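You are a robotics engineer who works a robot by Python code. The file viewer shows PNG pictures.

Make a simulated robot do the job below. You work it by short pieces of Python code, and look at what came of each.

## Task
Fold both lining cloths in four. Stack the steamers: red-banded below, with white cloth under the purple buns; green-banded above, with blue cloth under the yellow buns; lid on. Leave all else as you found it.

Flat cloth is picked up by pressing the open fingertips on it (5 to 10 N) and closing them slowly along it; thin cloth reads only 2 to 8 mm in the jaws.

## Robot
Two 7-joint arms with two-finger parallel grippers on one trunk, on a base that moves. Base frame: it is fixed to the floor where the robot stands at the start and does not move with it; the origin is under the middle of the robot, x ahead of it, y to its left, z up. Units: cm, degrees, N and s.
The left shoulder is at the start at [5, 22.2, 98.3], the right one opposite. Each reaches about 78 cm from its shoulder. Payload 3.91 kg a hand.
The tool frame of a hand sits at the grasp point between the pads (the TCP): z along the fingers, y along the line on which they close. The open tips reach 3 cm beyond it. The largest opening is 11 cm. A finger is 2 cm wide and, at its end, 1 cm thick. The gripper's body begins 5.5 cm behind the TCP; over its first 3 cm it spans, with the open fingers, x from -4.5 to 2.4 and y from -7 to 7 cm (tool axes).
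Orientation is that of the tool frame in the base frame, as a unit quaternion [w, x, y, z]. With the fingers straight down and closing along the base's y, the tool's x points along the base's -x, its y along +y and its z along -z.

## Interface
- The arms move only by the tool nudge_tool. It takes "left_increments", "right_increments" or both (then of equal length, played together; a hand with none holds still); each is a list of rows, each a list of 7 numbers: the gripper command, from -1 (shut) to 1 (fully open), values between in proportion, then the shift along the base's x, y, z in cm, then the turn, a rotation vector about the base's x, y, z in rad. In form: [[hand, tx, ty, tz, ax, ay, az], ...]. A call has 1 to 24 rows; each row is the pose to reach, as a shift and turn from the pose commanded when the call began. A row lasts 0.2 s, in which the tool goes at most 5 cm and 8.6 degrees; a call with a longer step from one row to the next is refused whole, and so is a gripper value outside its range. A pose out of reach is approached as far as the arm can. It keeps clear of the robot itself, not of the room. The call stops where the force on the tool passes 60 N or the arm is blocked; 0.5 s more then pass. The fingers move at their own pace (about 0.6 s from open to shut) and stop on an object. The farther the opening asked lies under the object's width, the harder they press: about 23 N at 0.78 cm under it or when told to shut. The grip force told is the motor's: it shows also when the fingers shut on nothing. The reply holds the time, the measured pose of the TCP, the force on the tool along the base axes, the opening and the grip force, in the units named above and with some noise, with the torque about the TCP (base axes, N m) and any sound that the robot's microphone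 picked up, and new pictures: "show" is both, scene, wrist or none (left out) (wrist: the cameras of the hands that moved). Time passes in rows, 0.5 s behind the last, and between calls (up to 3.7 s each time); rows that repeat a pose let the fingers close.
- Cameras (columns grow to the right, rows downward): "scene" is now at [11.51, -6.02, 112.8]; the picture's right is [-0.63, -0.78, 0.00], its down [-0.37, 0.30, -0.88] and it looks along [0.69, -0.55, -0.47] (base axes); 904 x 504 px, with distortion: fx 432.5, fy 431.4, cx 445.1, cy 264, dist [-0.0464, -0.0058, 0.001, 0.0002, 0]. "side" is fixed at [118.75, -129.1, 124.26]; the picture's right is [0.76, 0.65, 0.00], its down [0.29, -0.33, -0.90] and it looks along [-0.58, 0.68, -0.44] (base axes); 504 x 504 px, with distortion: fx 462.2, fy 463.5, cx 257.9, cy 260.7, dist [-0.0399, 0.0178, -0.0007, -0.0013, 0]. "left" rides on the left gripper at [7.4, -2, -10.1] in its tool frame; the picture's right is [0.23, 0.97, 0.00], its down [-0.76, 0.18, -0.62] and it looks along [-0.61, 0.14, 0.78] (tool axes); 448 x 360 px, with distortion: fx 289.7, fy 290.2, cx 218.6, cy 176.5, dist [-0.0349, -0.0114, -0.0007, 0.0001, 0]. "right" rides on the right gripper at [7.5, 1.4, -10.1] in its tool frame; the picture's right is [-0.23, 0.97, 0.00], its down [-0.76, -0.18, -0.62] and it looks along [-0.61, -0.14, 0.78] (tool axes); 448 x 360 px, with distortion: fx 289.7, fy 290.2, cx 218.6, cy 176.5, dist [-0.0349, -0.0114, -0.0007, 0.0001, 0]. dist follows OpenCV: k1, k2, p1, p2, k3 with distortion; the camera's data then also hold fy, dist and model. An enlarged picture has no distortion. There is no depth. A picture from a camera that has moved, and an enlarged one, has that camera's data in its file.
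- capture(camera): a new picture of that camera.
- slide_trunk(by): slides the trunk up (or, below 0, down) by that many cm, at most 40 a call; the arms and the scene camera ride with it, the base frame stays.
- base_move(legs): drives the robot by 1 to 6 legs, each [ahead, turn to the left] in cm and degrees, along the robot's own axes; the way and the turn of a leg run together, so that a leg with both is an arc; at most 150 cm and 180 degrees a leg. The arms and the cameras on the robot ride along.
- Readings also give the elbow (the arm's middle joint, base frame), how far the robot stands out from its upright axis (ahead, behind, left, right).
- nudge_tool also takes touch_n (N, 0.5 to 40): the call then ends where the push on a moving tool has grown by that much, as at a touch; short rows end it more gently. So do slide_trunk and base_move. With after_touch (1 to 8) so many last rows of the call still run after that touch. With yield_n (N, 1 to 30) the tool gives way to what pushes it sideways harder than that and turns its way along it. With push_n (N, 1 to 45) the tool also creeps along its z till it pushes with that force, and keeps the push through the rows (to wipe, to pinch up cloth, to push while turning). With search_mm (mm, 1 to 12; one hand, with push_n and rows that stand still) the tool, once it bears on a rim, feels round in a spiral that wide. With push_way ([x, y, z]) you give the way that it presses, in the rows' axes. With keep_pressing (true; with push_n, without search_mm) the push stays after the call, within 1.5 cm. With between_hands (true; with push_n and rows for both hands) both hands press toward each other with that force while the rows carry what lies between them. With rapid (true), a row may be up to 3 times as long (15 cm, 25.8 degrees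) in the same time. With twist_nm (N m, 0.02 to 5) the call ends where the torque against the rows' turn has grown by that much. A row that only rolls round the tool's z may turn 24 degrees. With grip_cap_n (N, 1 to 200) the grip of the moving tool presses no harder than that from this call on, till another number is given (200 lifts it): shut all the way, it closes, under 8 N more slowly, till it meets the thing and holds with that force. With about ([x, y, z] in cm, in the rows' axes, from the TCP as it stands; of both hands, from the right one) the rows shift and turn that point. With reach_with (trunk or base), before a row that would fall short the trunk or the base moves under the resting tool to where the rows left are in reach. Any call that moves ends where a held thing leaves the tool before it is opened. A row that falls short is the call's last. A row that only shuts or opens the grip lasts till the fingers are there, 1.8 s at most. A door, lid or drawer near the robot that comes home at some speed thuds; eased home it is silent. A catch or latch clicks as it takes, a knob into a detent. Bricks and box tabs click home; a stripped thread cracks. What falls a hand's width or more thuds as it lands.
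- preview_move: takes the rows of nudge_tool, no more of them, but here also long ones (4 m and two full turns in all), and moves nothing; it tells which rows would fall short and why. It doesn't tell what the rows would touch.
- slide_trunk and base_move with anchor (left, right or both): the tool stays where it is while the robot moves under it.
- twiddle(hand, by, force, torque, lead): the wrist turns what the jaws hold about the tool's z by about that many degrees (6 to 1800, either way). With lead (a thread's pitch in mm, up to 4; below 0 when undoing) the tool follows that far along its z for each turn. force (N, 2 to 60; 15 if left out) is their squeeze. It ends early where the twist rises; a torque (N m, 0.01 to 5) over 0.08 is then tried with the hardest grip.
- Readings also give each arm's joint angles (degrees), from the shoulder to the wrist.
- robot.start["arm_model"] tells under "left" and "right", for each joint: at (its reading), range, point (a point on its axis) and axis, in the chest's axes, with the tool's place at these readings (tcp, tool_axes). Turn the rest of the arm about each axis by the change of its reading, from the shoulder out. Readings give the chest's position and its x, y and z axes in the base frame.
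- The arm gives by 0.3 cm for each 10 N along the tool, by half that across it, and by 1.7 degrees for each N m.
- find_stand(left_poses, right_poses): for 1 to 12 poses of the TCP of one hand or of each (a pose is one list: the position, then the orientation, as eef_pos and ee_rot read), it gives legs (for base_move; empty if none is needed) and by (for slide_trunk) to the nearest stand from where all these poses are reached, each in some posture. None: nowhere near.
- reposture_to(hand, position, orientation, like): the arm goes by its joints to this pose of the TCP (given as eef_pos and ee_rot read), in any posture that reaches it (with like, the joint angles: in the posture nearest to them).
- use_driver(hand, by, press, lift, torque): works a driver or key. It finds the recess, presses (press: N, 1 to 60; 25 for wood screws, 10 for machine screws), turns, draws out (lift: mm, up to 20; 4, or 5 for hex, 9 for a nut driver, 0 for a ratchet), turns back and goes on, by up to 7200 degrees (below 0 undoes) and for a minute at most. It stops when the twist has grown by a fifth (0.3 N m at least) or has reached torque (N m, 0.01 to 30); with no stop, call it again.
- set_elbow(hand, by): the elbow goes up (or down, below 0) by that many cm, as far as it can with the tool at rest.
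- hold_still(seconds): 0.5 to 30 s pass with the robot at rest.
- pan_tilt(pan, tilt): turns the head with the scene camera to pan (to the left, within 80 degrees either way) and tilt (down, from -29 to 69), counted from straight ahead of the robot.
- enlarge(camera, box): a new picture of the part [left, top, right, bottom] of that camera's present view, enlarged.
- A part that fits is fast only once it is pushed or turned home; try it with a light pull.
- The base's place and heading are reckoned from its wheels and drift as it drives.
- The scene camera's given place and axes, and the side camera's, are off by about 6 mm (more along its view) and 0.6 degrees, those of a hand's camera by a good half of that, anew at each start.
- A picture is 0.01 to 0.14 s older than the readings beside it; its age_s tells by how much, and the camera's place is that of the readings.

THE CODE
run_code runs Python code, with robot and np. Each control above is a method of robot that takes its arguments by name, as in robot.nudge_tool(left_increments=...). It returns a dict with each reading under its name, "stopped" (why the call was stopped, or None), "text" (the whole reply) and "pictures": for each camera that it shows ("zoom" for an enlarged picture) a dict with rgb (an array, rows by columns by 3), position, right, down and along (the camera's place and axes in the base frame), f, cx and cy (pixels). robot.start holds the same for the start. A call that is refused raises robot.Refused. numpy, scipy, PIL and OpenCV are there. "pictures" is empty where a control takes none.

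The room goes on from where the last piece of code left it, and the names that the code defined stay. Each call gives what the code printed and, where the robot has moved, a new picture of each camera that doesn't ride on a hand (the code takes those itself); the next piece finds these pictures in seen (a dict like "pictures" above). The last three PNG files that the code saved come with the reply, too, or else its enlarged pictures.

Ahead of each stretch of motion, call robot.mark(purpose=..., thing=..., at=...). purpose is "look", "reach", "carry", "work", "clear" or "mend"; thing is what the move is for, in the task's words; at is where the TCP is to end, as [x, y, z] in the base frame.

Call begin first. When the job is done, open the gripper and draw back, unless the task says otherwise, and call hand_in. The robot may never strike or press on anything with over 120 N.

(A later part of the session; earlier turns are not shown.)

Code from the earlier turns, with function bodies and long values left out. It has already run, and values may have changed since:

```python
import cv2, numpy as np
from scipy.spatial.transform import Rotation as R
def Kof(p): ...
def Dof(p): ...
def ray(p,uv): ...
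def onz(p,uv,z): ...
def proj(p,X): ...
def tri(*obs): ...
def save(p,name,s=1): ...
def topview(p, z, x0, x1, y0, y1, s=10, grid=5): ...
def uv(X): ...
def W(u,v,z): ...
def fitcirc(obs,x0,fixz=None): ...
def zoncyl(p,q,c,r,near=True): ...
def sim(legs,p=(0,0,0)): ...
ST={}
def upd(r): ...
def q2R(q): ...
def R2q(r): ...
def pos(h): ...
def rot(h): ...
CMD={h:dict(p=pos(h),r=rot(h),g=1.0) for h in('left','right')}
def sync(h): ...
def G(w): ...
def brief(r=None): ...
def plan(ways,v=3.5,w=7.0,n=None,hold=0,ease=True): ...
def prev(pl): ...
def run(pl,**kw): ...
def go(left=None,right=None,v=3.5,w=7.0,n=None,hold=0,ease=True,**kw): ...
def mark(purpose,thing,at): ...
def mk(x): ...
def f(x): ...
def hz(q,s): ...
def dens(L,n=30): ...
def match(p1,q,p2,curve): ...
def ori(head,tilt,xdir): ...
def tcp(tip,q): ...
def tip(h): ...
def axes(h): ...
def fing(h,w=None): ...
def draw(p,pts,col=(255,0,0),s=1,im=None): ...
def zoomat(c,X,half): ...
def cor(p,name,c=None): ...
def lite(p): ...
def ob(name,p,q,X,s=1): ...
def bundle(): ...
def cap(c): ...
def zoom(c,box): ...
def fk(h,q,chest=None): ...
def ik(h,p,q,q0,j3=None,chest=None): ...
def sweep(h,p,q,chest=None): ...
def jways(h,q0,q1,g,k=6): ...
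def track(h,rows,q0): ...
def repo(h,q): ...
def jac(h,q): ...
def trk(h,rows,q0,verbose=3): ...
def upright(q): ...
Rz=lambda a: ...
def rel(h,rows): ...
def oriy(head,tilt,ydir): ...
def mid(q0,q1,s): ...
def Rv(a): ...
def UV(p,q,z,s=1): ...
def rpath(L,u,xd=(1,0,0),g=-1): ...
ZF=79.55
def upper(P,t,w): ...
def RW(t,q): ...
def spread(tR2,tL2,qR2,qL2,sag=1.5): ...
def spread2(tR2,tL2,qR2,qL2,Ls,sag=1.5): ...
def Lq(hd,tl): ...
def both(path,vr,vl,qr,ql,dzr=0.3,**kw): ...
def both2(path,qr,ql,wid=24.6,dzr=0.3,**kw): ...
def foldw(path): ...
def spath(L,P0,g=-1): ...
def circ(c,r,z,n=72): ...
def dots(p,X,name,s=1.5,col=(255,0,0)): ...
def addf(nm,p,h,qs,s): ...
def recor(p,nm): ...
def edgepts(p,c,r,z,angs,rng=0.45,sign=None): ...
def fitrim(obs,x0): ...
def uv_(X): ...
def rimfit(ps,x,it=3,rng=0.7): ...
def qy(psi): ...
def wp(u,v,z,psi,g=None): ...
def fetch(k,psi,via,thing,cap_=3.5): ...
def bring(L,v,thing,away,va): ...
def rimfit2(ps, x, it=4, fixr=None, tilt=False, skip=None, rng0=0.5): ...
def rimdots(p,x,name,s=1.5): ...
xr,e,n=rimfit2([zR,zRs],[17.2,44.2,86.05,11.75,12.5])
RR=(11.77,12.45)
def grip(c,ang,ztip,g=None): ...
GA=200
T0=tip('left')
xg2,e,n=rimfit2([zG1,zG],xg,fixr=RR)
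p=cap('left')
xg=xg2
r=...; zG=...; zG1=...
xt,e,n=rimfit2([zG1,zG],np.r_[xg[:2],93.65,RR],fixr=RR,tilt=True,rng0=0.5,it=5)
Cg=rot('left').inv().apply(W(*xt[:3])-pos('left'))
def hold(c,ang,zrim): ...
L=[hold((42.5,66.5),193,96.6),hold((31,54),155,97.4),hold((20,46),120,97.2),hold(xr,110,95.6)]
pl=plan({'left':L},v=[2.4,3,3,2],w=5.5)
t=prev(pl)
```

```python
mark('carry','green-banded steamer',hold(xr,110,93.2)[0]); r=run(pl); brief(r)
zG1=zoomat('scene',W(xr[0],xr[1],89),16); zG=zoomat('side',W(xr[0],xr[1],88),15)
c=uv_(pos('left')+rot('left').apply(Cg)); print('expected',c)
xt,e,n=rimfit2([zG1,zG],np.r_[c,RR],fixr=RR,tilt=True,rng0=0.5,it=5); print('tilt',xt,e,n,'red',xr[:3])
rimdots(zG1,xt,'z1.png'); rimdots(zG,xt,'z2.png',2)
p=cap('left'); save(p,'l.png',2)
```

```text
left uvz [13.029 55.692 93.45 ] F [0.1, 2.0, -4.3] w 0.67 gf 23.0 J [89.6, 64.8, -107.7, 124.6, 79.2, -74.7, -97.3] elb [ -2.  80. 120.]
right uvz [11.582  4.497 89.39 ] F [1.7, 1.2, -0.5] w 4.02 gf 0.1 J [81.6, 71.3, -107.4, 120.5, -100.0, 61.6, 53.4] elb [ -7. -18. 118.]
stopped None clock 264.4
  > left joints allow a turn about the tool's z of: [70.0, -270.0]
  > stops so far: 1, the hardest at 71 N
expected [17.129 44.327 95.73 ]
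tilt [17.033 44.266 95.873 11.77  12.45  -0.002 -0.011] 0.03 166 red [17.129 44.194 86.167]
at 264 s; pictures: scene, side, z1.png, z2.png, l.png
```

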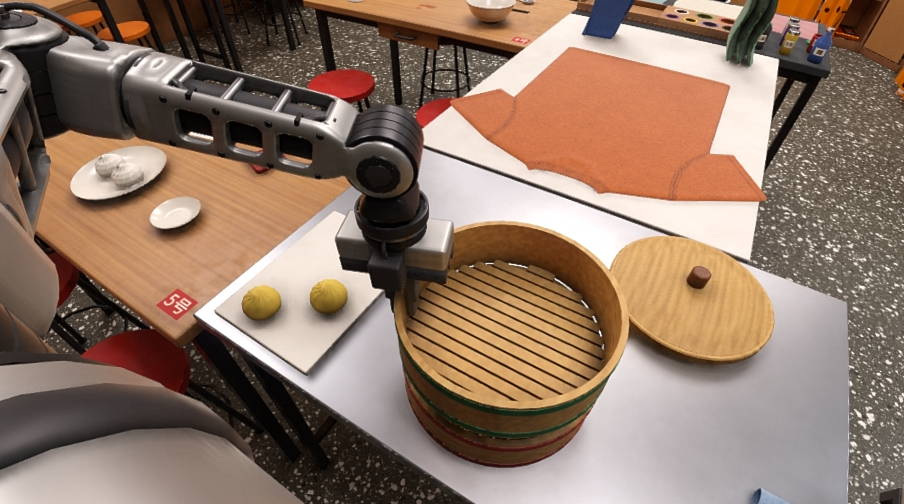

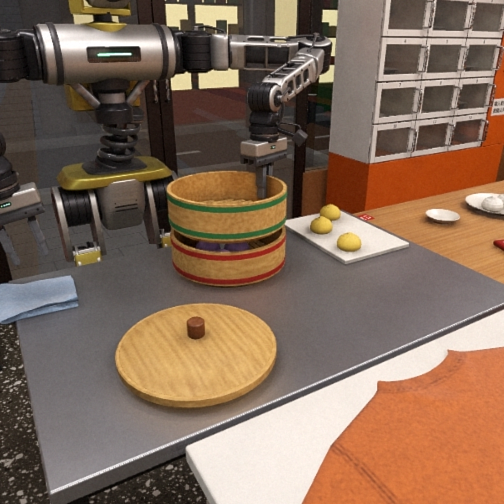

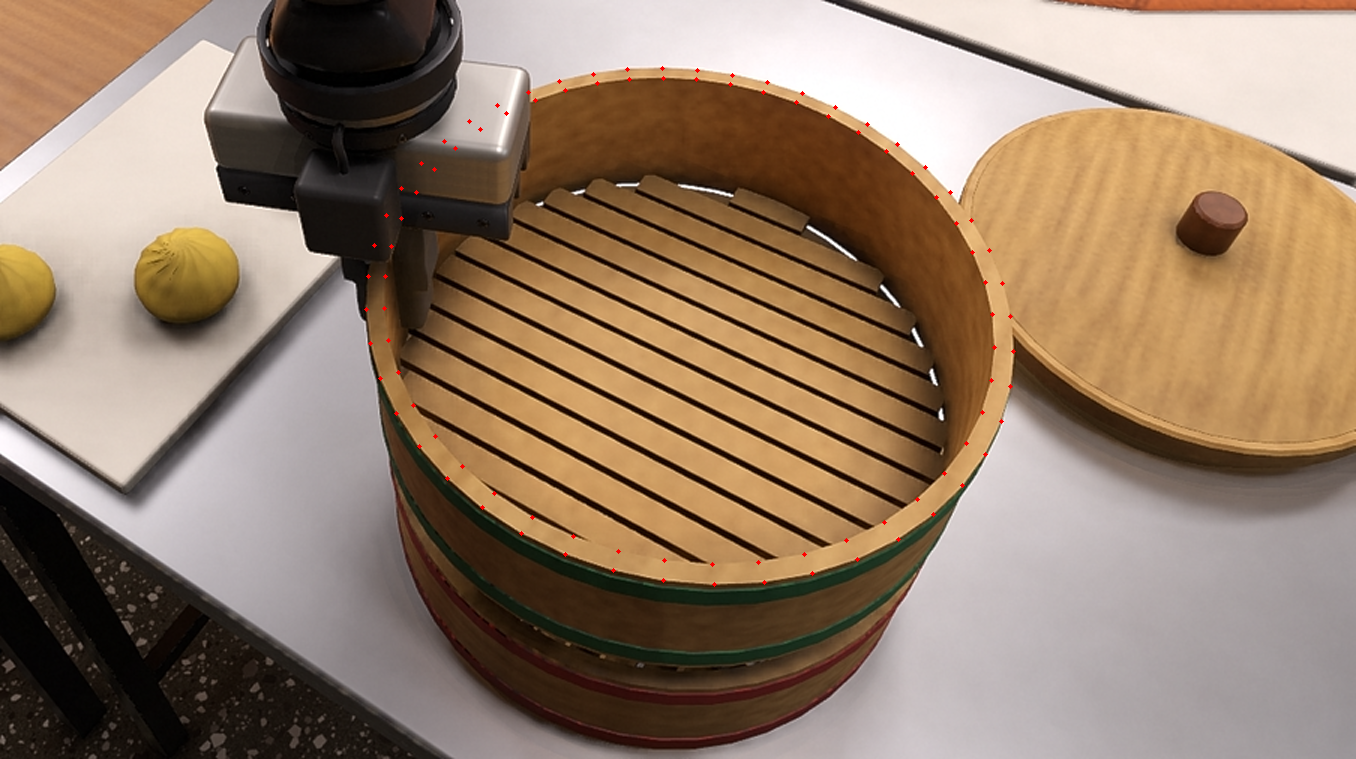

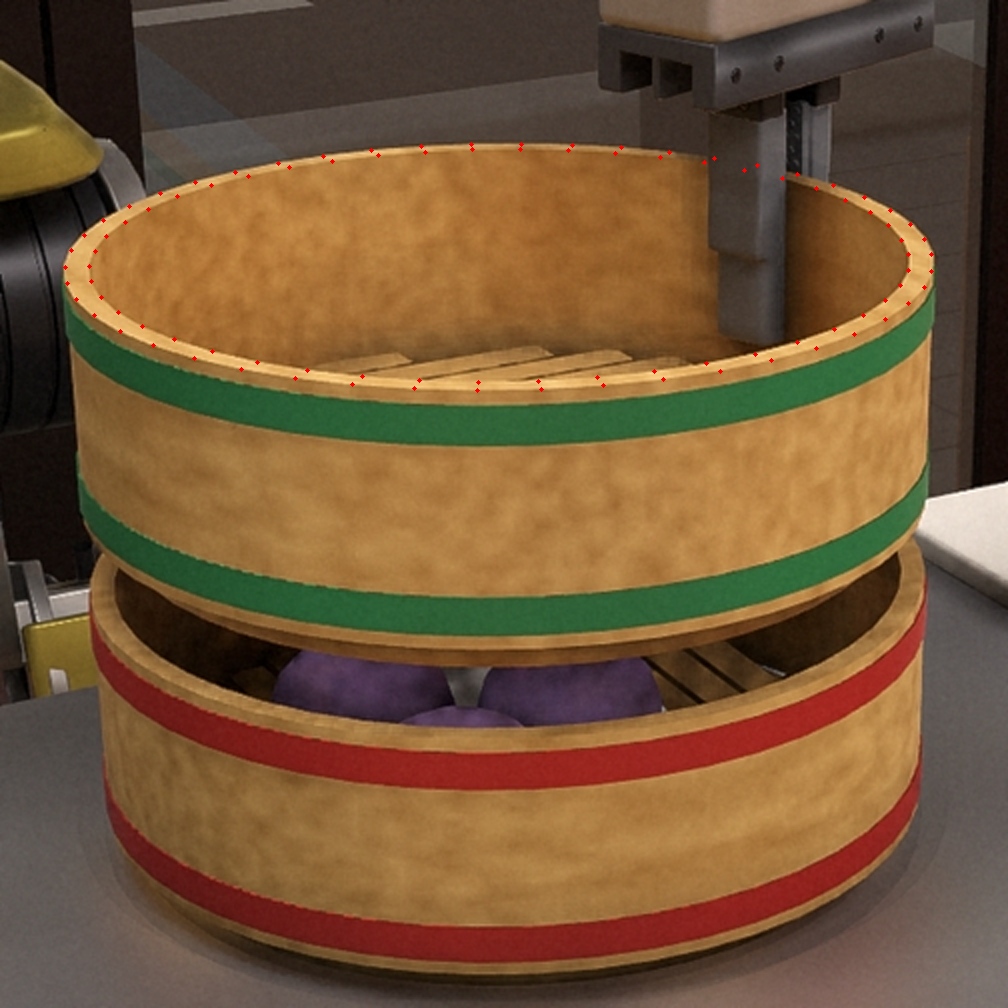

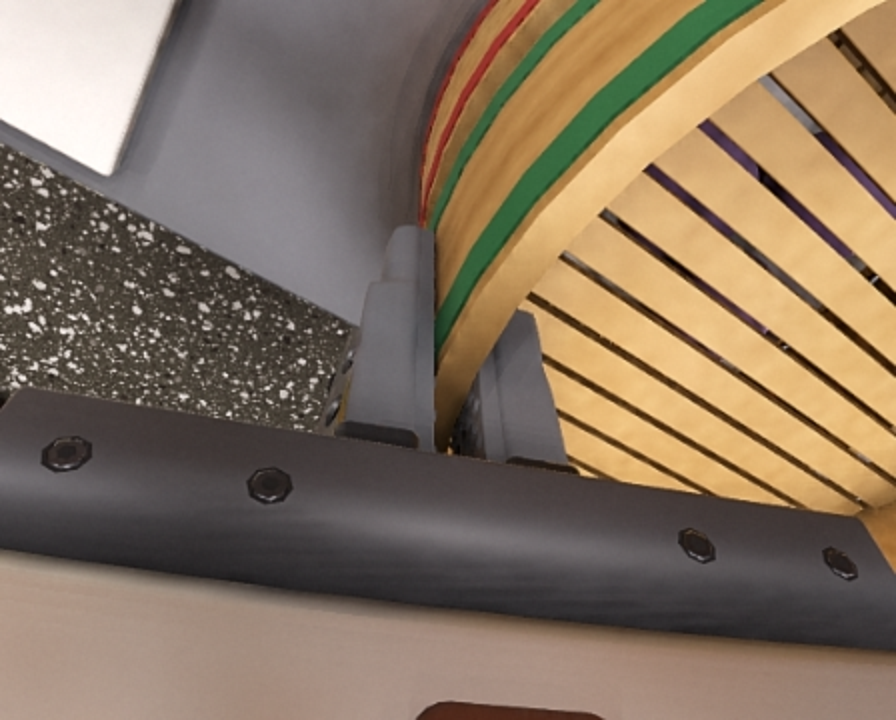

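```python
p0=CMD['left']['p'].copy(); du=W(1,0,0)-W(0,0,0); z0=pos('left')[2]
r=go(left=[(p0+0.1*du+[0,0,-0.8],None,None),(p0+0.1*du+[0,0,-3.1],None,None)],n=8,ease=False,touch_n=6); brief(r); print('down',z0-pos('left')[2],ST['left_torque'])
zG1=zoomat('scene',W(xr[0],xr[1],88),16); zG=zoomat('side',W(xr[0],xr[1],86),15)
c=uv_(pos('left')+rot('left').apply(Cg)); print('expected',c)
xt,e,n=rimfit2([zG1,zG],np.r_[c,RR],fixr=RR,tilt=True,rng0=0.5,it=5); print('tilt',xt,e,n,'red',xr[:3])
save(zG1,'z1.png',1.5); save(zG,'z2.png',2)
```

```text
left uvz [13.122 55.789 91.13 ] F [-1.8, -0.4, -1.5] w 0.67 gf 23.4 J [86.3, 63.8, -108.7, 122.8, 76.1, -71.9, -97.1] elb [ -1.  79. 119.]
right uvz [11.563  4.491 89.39 ] F [1.5, 0.8, -0.4] w 4.02 gf 0.0 J [81.6, 71.3, -107.4, 120.5, -100.0, 61.6, 53.4] elb [ -7. -18. 118.]
stopped stopped in row 8 (left hand): the force on the tool changed by as much as was asked; the commanded pose now lies on the row's line, as far along as the tool got clock 266.6
  > left joints allow a turn about the tool's z of: [70.0, -270.0]
  > stops so far: 1, the hardest at 71 N
  > stopped in row 8 (left hand): the force on the tool changed by as much as was asked; the commanded pose now lies on the row's line, as far along as the tool got
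down 2.3200000000000074 [0.38, -0.22, -0.2]
expected [17.24  44.431 93.41 ]
tilt [17.141 44.366 93.544 11.77  12.45  -0.004 -0.011] 0.019 166 red [17.129 44.194 86.167]
at 267 s; pictures: scene, side, z1.png, z2.png
```

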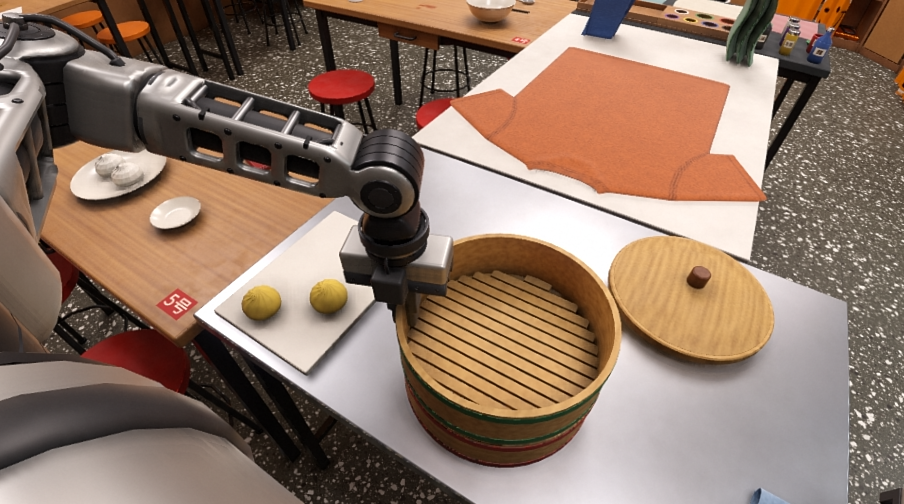

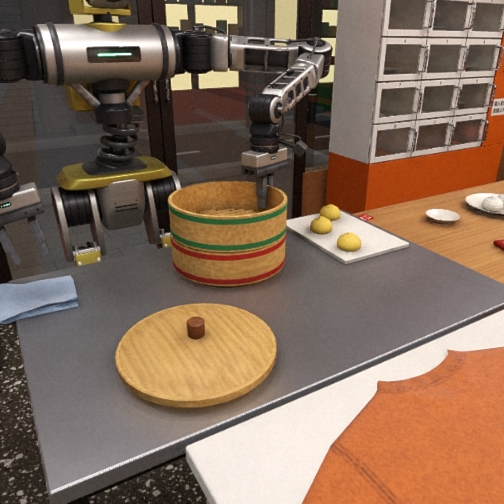

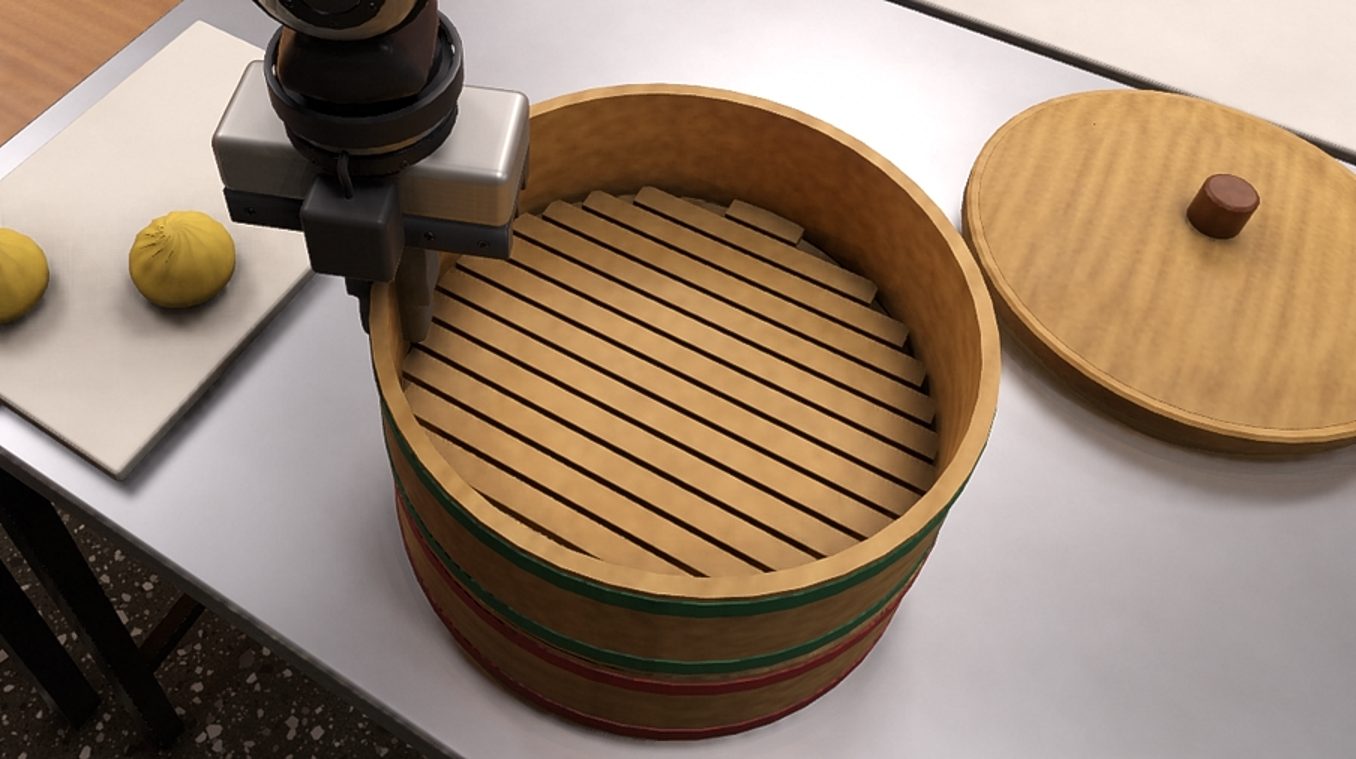

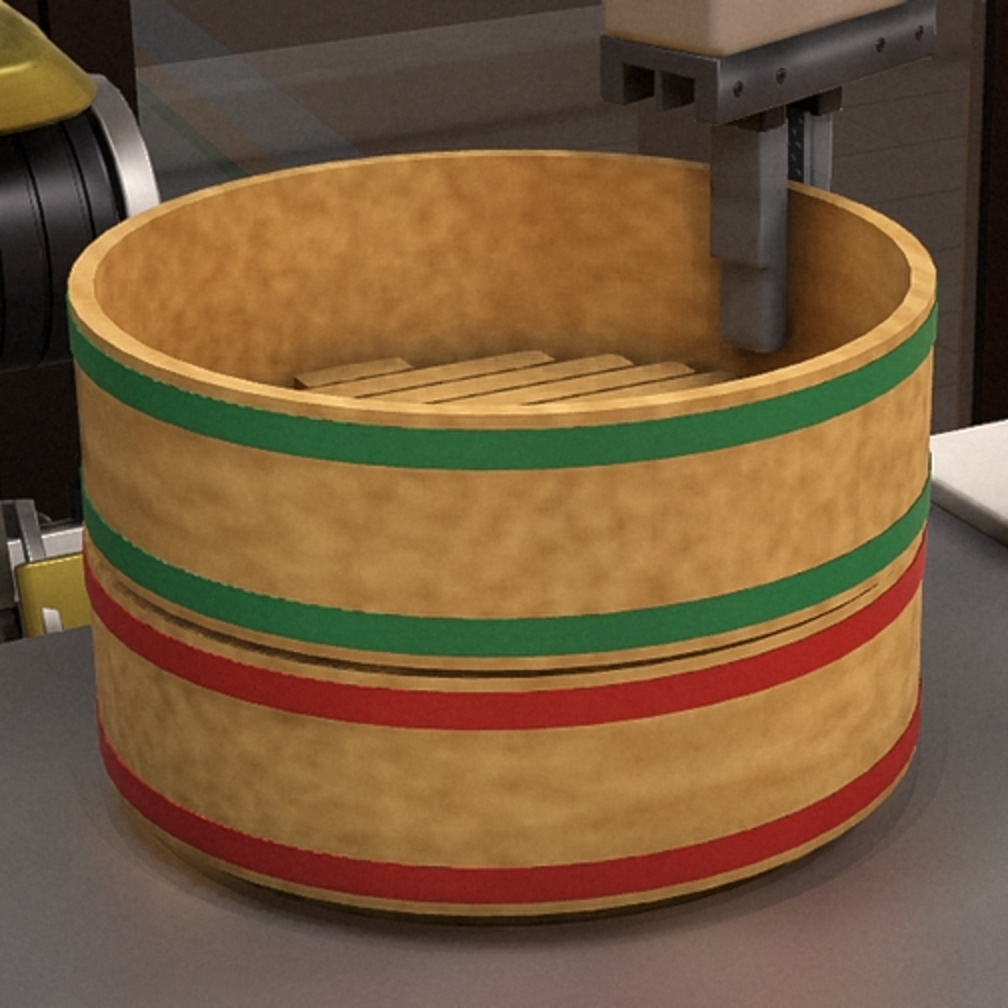

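```python
T0=tip('left')
L=[wp(T0[0],T0[1],95.5,20,G(3.2)),wp(T0[0]+.3,T0[1]+5,98.5,28,G(4.5)),wp(14.5,70.5,95,50,G(7.4))]
pl=plan({'left':L},v=[2.4,3,3.6]); t=prev(pl); print(t[:200])
mark('clear','green-banded steamer',L[-1][0])
r=go(left=[(None,None,G(3.2))],n=1,hold=1,ease=False)
r=go(left=L,v=[2.4,3,3.6]); brief(r)
mark('look','blue cloth',pos('right'))
r=upd(robot.pan_tilt(pan=2,tilt=50))
zG1=zoomat('scene',W(xr[0],xr[1],90),16); zG=zoomat('side',W(xr[0],xr[1],86),15)
xt,e,n=rimfit2([zG1,zG],np.r_[17.14,44.3,93.4,RR],fixr=RR,tilt=True,rng0=0.5,it=5); print('tilt',xt,e,n,'red',xr[:3])
save(zG,'z2.png',2)
zB=zoomat('scene',W(12,4,79),10); save(zB,'z1.png',1.5)
pR=cap('right'); save(pR,'r.png',2)
```

```text
every row is in reach
left uvz [14.421 70.434 97.96 ] F [-1.4, -1.0, -0.3] w 7.42 gf 0.1 J [92.1, 84.4, -99.8, 113.1, 87.5, -83.1, -100.2] elb [-11.  83. 121.]
right uvz [11.576  4.485 89.4  ] F [1.3, 0.5, 0.0] w 4.02 gf 0.1 J [81.6, 71.4, -107.4, 120.5, -100.0, 61.6, 53.4] elb [ -7. -19. 119.]
stopped None clock 269.8
  > left joints allow a turn about the tool's z of: [70.0, -270.0]
  > stops so far: 1, the hardest at 71 N
tilt [17.051 44.295 93.395 11.77  12.45  -0.006 -0.   ] 0.036 168 red [17.129 44.194 86.167]
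at 271 s; pictures: scene, side, z2.png, z1.png, r.png
```

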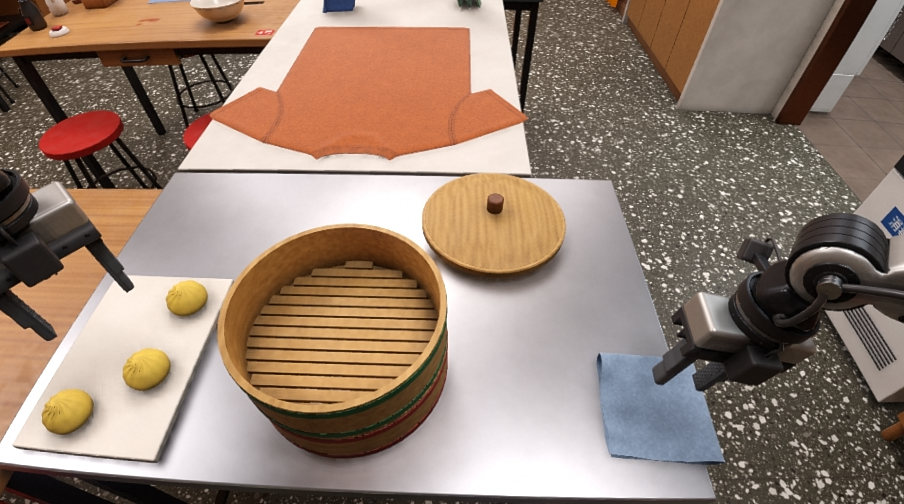

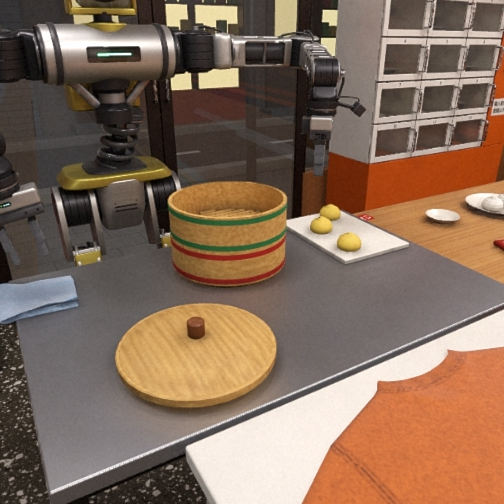

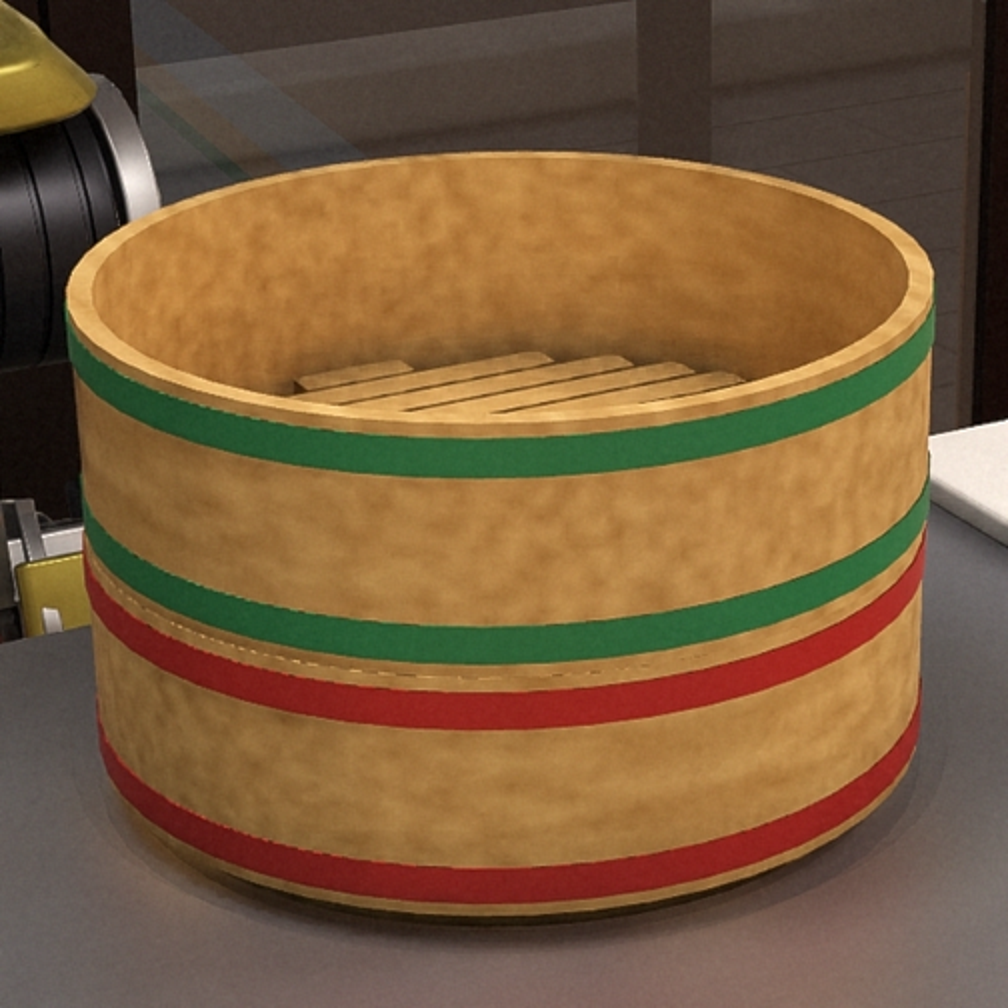

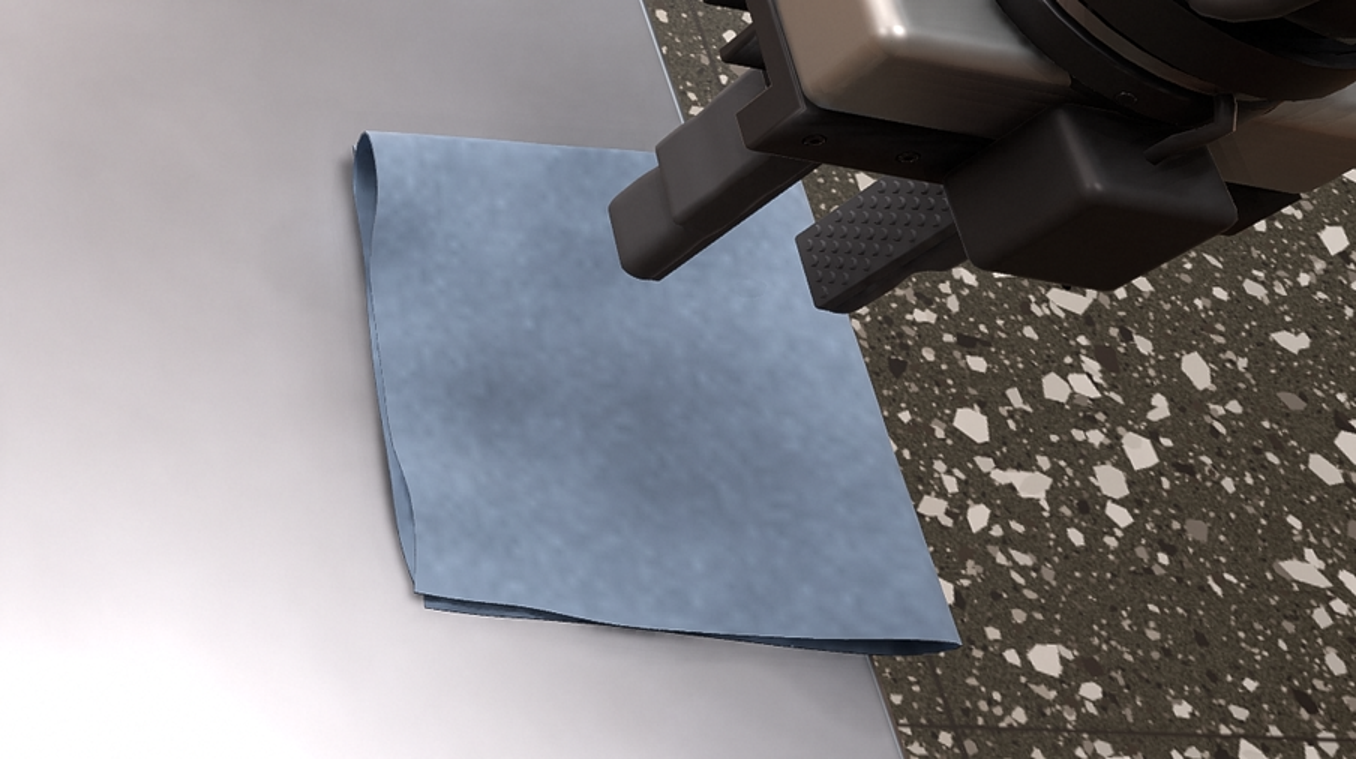

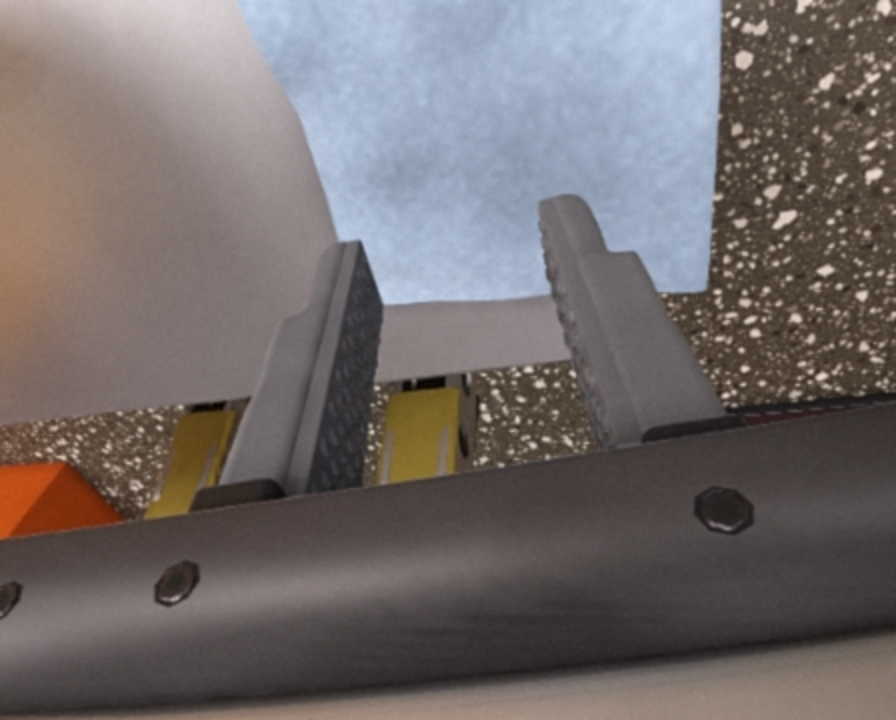

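```python
GRN=xt.copy(); ZG=ZF+GRN[2]-xr[2]; print('green floor',ZG)
X,e=tri((zB,hz((961,645),1.5)),(pR,hz((708,292),2))); print('fold near corner',uv(X),e)
for q in[(961,645),(900,465),(850,315),(805,180)]: print('fold',UV(zB,q,78.5,1.5))
for q in[(708,292),(716,150),(721,0)]: print('fold R',UV(pR,q,78.5,2))
for q in[(872,660),(900,755),(683,122)]: print('edge',UV(zB,q,77.85,1.5))
for q,z_ in[((365,131),79.4),((353,148),78),((417,592),78.3),((425,608),77.9),((650,152),79.2)]: print('corner',UV(zB,q,z_,1.5))
zBs=zoomat('side',W(14,0,78),6); save(zBs,'z2.png',1.5)
print(ST['right_joint angles'])
```

```text
green floor 86.77801396188565
fold near corner [ 4.5   -1.503 79.573] [0.15, 0.15]
fold [ 4.839 -2.005 78.5  ]
fold [ 9.505 -2.215 78.5  ]
fold [13.841 -2.434 78.5  ]
fold [18.148 -2.652 78.5  ]
fold R [ 3.636 -1.789 78.5  ]
fold R [ 9.444 -2.245 78.5  ]
fold R [14.037 -2.565 78.5  ]
edge [ 4.595  0.085 77.85 ]
edge [ 2.33   0.223 77.85 ]
edge [20.428  0.079 77.85 ]
corner [19.043 10.78  79.4  ]
corner [19.211 10.74  78.   ]
corner [ 5.909 11.828 78.3  ]
corner [ 5.624 11.563 77.9  ]
corner [18.622  2.172 79.2  ]
[81.6, 71.3, -107.4, 120.5, -100.0, 61.6, 53.4]
at 271 s; pictures: z2.png
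```

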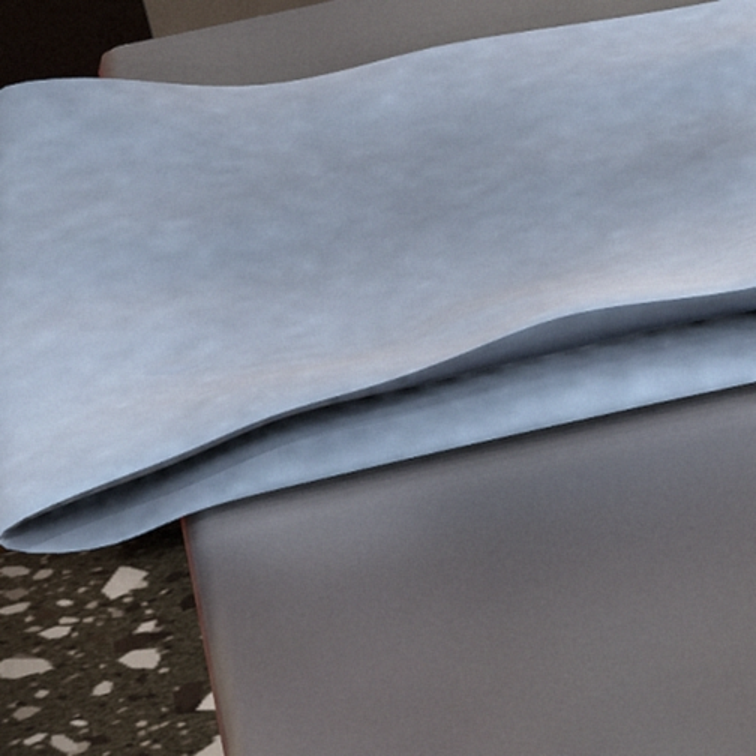

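```python
UB=11.5
def rq(tl,yaw=-3): return Rz(yaw)*ori(90,tl,(1,0,0))
def rw(u,v,z,tl,g=None,yaw=-3): return (tcp((u,v,z),rq(tl,yaw)),rq(tl,yaw),g)
L=[rw(11.3,-2.5,85.5,38,G(5.4)),rw(11.2,-5.6,80.4,66,G(5.6))]
pl=plan({'right':L},v=3.2,w=7); t=prev(pl); print(t[:300]); print(trk('right',pl['right'],ST['right_joint angles'],3))
if 'every row' in t:
    mark('reach','blue cloth',rw(UB,-0.3,78.2,68)[0]); r=run(pl); brief(r)
    pR=cap('right'); dots(pR,[W(UB,-2.1,78.7),W(UB,0.05,77.85)],'r.png',2)
    zB=zoomat('scene',W(12,0,79),10); save(zB,'z1.png',1.2)
```

```text
every row is in reach
2 [  78.   82. -106.  110.  -76.   53.   20.] [-13. -20. 119.]
5 [  70.   81. -107.   89.  -38.   58.  -22.] [-13. -20. 118.]
8 [  54.   67. -107.   57.   -9.   79.  -50.] [ -8. -17. 112.]
9 [  51.   63. -106.   50.   -6.   84.  -52.] [ -7. -17. 111.]
(array([  51.055,   63.248, -106.449,   50.454,   -5.781,   83.53 ,
        -52.405]), np.float64(25.221989056392033))
left uvz [14.429 70.383 98.   ] F [-3.5, -2.0, 0.8] w 7.42 gf 0.1 J [92.2, 84.4, -99.8, 113.3, 87.4, -83.1, -100.1] elb [-11.  83. 121.]
right uvz [10.951 -8.336 81.59 ] F [-0.5, 0.8, 1.0] w 5.54 gf 0.1 J [48.7, 63.7, -102.5, 50.8, -7.6, 83.4, -52.3] elb [ -7. -17. 111.]
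stopped None clock 273.6
  > right joints allow a turn about the tool's z of: [230.0, -120.0]
  > stops so far: 1, the hardest at 71 N
at 274 s; pictures: scene, side, r.png, z1.png
```

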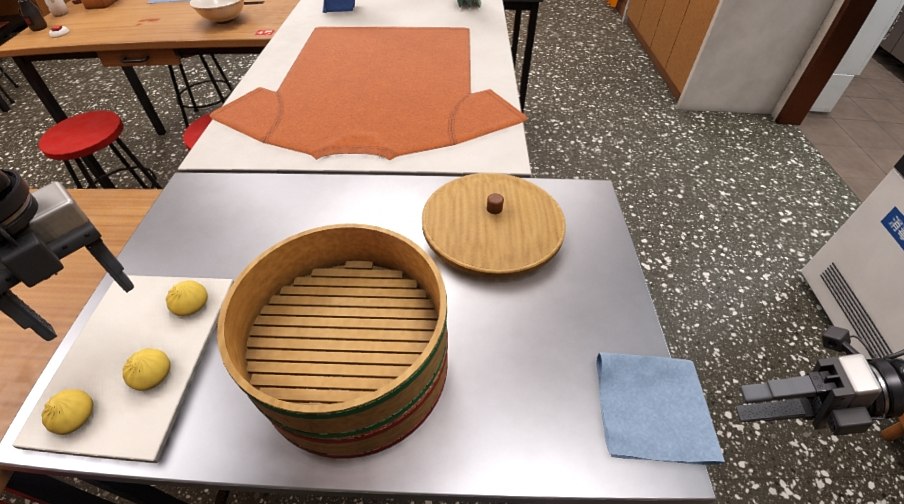

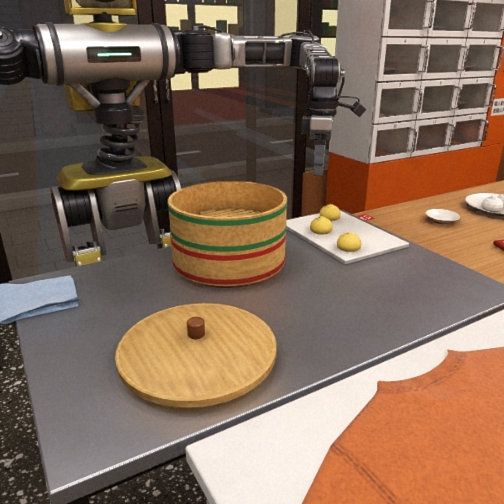

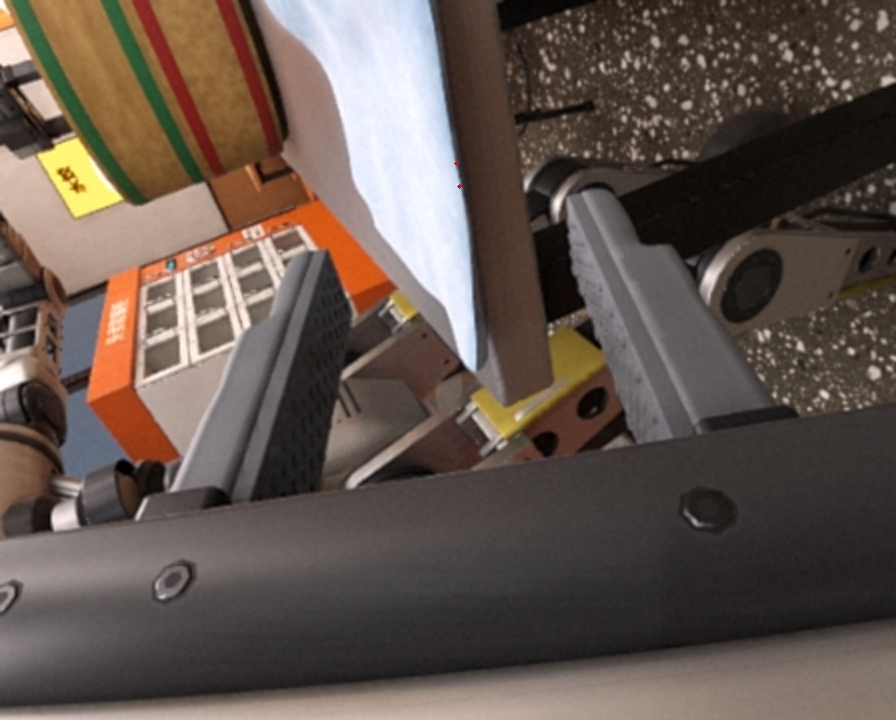

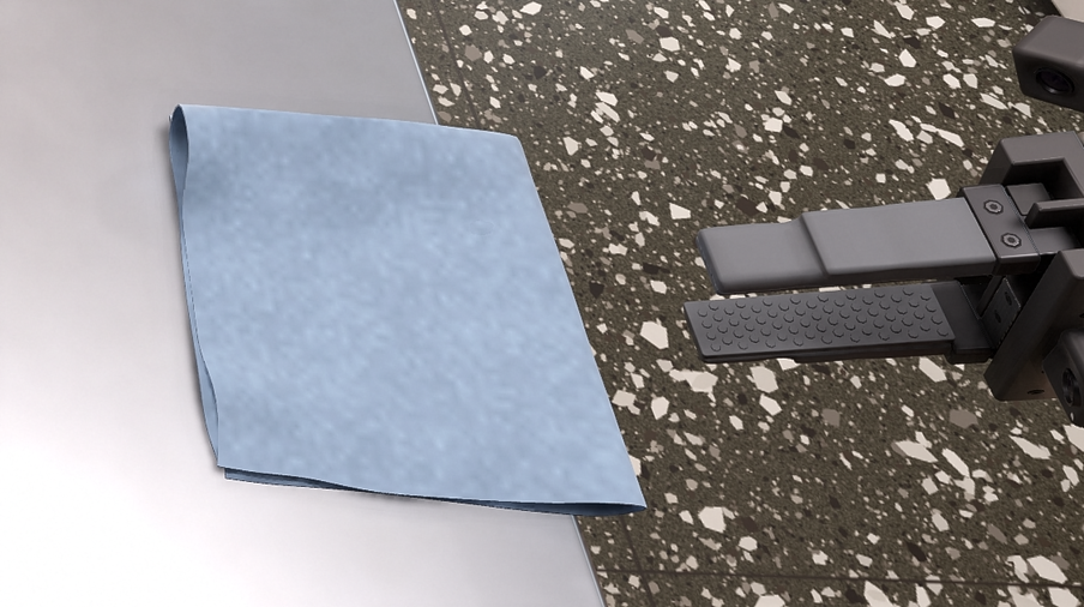

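```python
r=go(right=[rw(UB,-0.3,78.2,68,G(5.2))],n=4,touch_n=10); print(r['stopped'],tip('right'))
if not r['stopped']:
    r=go(right=[(None,None,-1)],n=1,hold=1,ease=False,grip_cap_n=200); brief(r)
pR=cap('right'); save(pR,'r.png',2)
zB=zoomat('scene',W(12,2,79),10); save(zB,'z1.png',1.2)
dz=ZG-ZF; uG=GRN[0]
L=[rw(UB+.1,0.3,82,66),rw(12.3,5,93,58),rw(14,16,105,48,yaw=-2),rw(16,32,109.5,38,yaw=-1),rw(uG,45,108,28,yaw=0),rw(uG,50,96+dz,20,yaw=0),rw(uG,52.3,93.4+dz,2,yaw=0)]
pl=plan({'right':L},v=[2,3.2,3.6,3.6,3.4,2.6,2],w=6); t=prev(pl); print(t[:600]); print(trk('right',pl['right'],ST['right_joint angles'],3))
for p_,q_,g_ in pl['right'][::2]: print(uv(p_+3*q_.apply([0,0,1])).round(1))
```

```text
None [11.425 -0.289 78.119]
left uvz [14.412 70.399 97.99 ] F [-1.3, -1.8, 1.3] w 7.42 gf 0.0 J [92.0, 84.3, -99.9, 113.2, 87.3, -82.9, -100.1] elb [-11.  83. 121.]
right uvz [11.309 -3.046 79.4  ] F [0.3, 0.2, 2.2] w 0.35 gf 22.8 J [47.3, 60.3, -104.0, 55.8, -4.3, 76.4, -53.6] elb [ -6. -16. 109.]
stopped None clock 277.3
  > right joints allow a turn about the tool's z of: [240.0, -130.0]
  > stops so far: 1, the hardest at 71 N
right hand would fall short: row 24 (row 24: joint 2 at its end (1 is at the shoulder); short by 0.5 cm and 3.0 degrees; no clear posture reaches the last pose from here; it does with the tool turned by [14.0, -5.0, 0.0] degrees about the base axes; with reach_with the robot looks for a place from which the rows are in reach)
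2 [  55.   69. -105.   72.  -10.   69.  -46.] [ -8. -18. 113.]
5 [  71.   81. -105.   96.  -26.   59.  -23.] [-12. -20. 118.]
8 [ 83.  83. -99. 113. -42.  56.   8.] [-13. -20. 120.]
11 [ 94.  72. -95. 121. -54.  55.  38.] [ -7. -19. 122.]
14 [103.  50. -95. 118. -63.  53.  62.] [  2. -13. 125.]
17 [107.  26. -97. 107. -67.  53.  76.] [  9.  -2. 129.]
20 [108.   4. -99.  89. -67.  57.  80.] [ 11.   8. 130.]
23 [ 106.  -13. -103.   72.  -67.   64.   79.] [ 10.  17. 128.]
26 [ 104.  -28. -107.   51.  -65.   79.   74.] [  7.  25. 127.]
(array([ 104.188,  -28.333, -106.735,   50.639,  -64.568,   78.568,
         73.657]), np.float64(-5.333050139772453))
[11.5 -0.3 78.9]
[11.6  0.4 82.6]
[11.9  2.5 88.2]
[12.4  5.5 93.8]
[13.   9.6 99.5]
[ 13.8  14.7 104.2]
[ 14.6  20.6 107. ]
[ 15.5  27.4 109.1]
[ 16.2  34.1 109.4]
[ 16.8  40.9 108.8]
[ 17.1  46.2 107.4]
[ 17.1  49.7 103.5]
[ 17.1  51.6 101.4]
[ 17.1  52.3 100.6]
at 277 s; pictures: scene, side, r.png, z1.png
```

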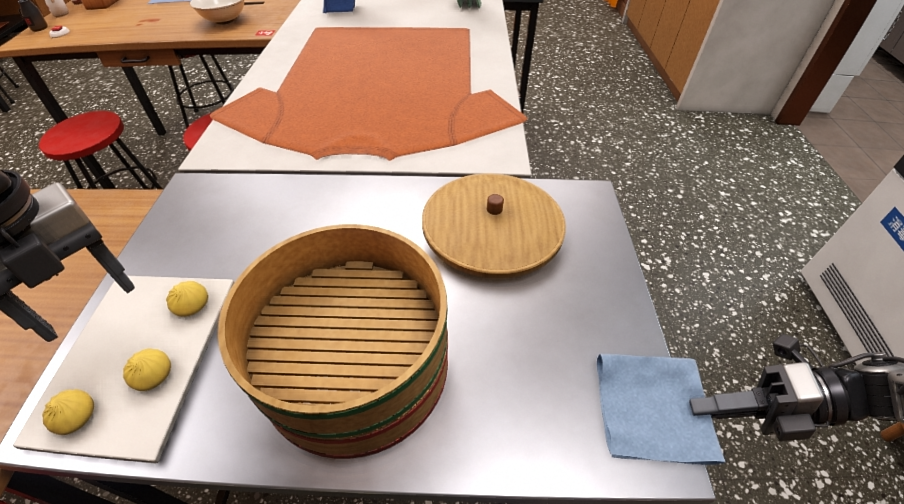

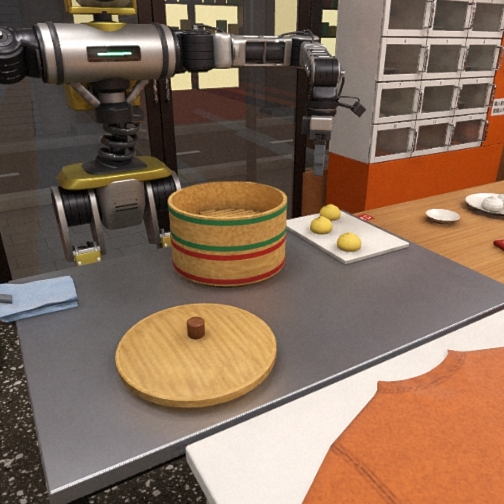

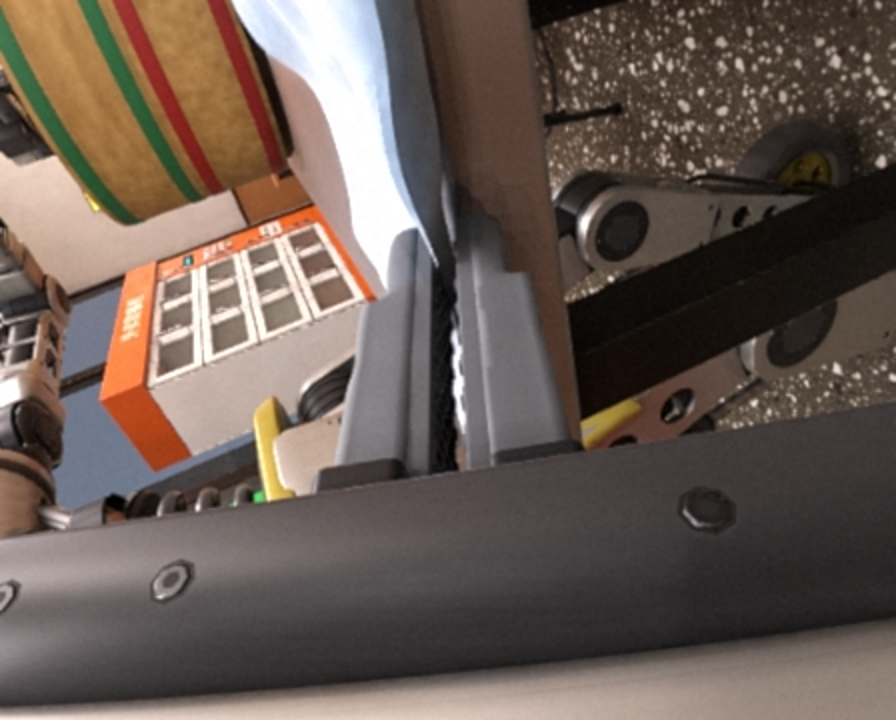

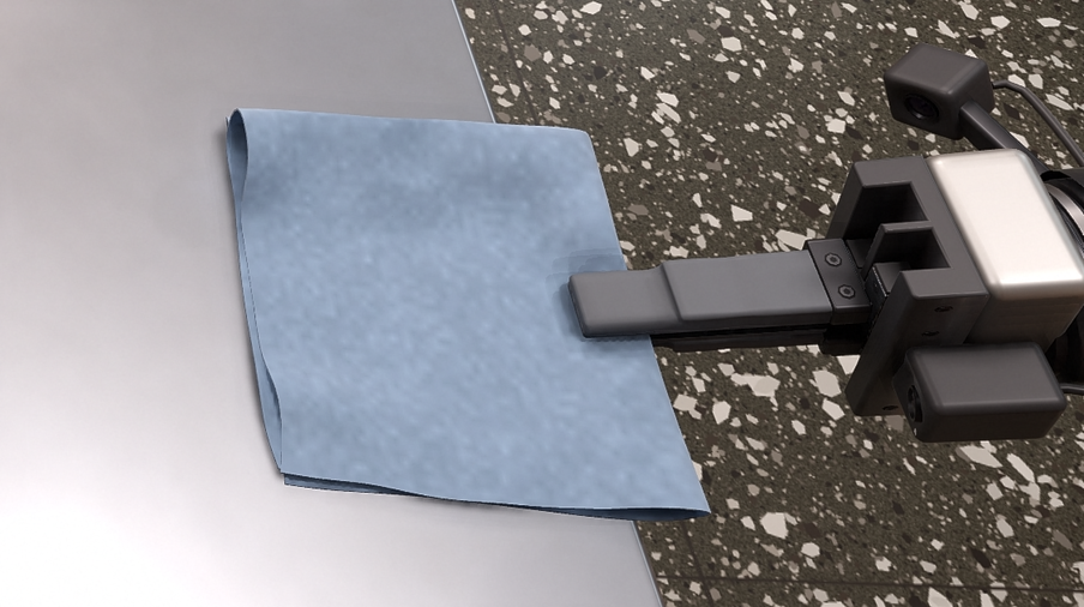

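```python
L=[rw(UB+.1,0.3,82,66),rw(12.3,5,93,58),rw(14,16,105,48,yaw=-2),rw(16,32,109.5,36,yaw=-1),rw(uG,43.5,108,24,yaw=0),rw(uG,48,104,16,yaw=0),rw(uG,50,101.0,10,yaw=0)]
pl=plan({'right':L},v=[2,3.2,3.6,3.6,3.2,2.4,1.6],w=6); t=prev(pl); print(t[:600]); print(trk('right',pl['right'],ST['right_joint angles'],0))
if 'every row' in t:
    mark('carry','blue cloth',rw(uG,39.7,ZG+1.4,18,yaw=0)[0]); r=run(pl); brief(r); print(tip('right'))
    zs=zoomat('side',W(uG,48,96),12); save(zs,'z2.png',1.6)
    zB=zoomat('scene',W(uG,47,92),13); save(zB,'z1.png',1.4)
    pR=cap('right'); save(pR,'r.png',2); pLf=cap('left')
```

```text
every row is in reach
(array([ 105.207,  -15.75 , -104.843,   68.59 ,  -66.987,   68.528,
         78.415]), np.float64(7.25008701844693))
left uvz [14.435 70.396 97.99 ] F [-1.9, -1.8, -0.3] w 7.42 gf 0.0 J [90.3, 84.3, -98.4, 113.2, 87.1, -82.8, -100.1] elb [-11.  83. 121.]
right uvz [ 16.99   49.494 103.87 ] F [0.3, -0.3, -2.8] w 0.32 gf 22.8 J [104.1, -15.6, -103.9, 68.8, -68.8, 69.2, 78.6] elb [ 10.  19. 128.]
stopped None clock 283.6
  > right joints allow a turn about the tool's z of: [100.0, -250.0]
  > stops so far: 1, the hardest at 71 N
[ 16.99   50.01  100.915]
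at 285 s; pictures: scene, side, z2.png, z1.png, r.png
```

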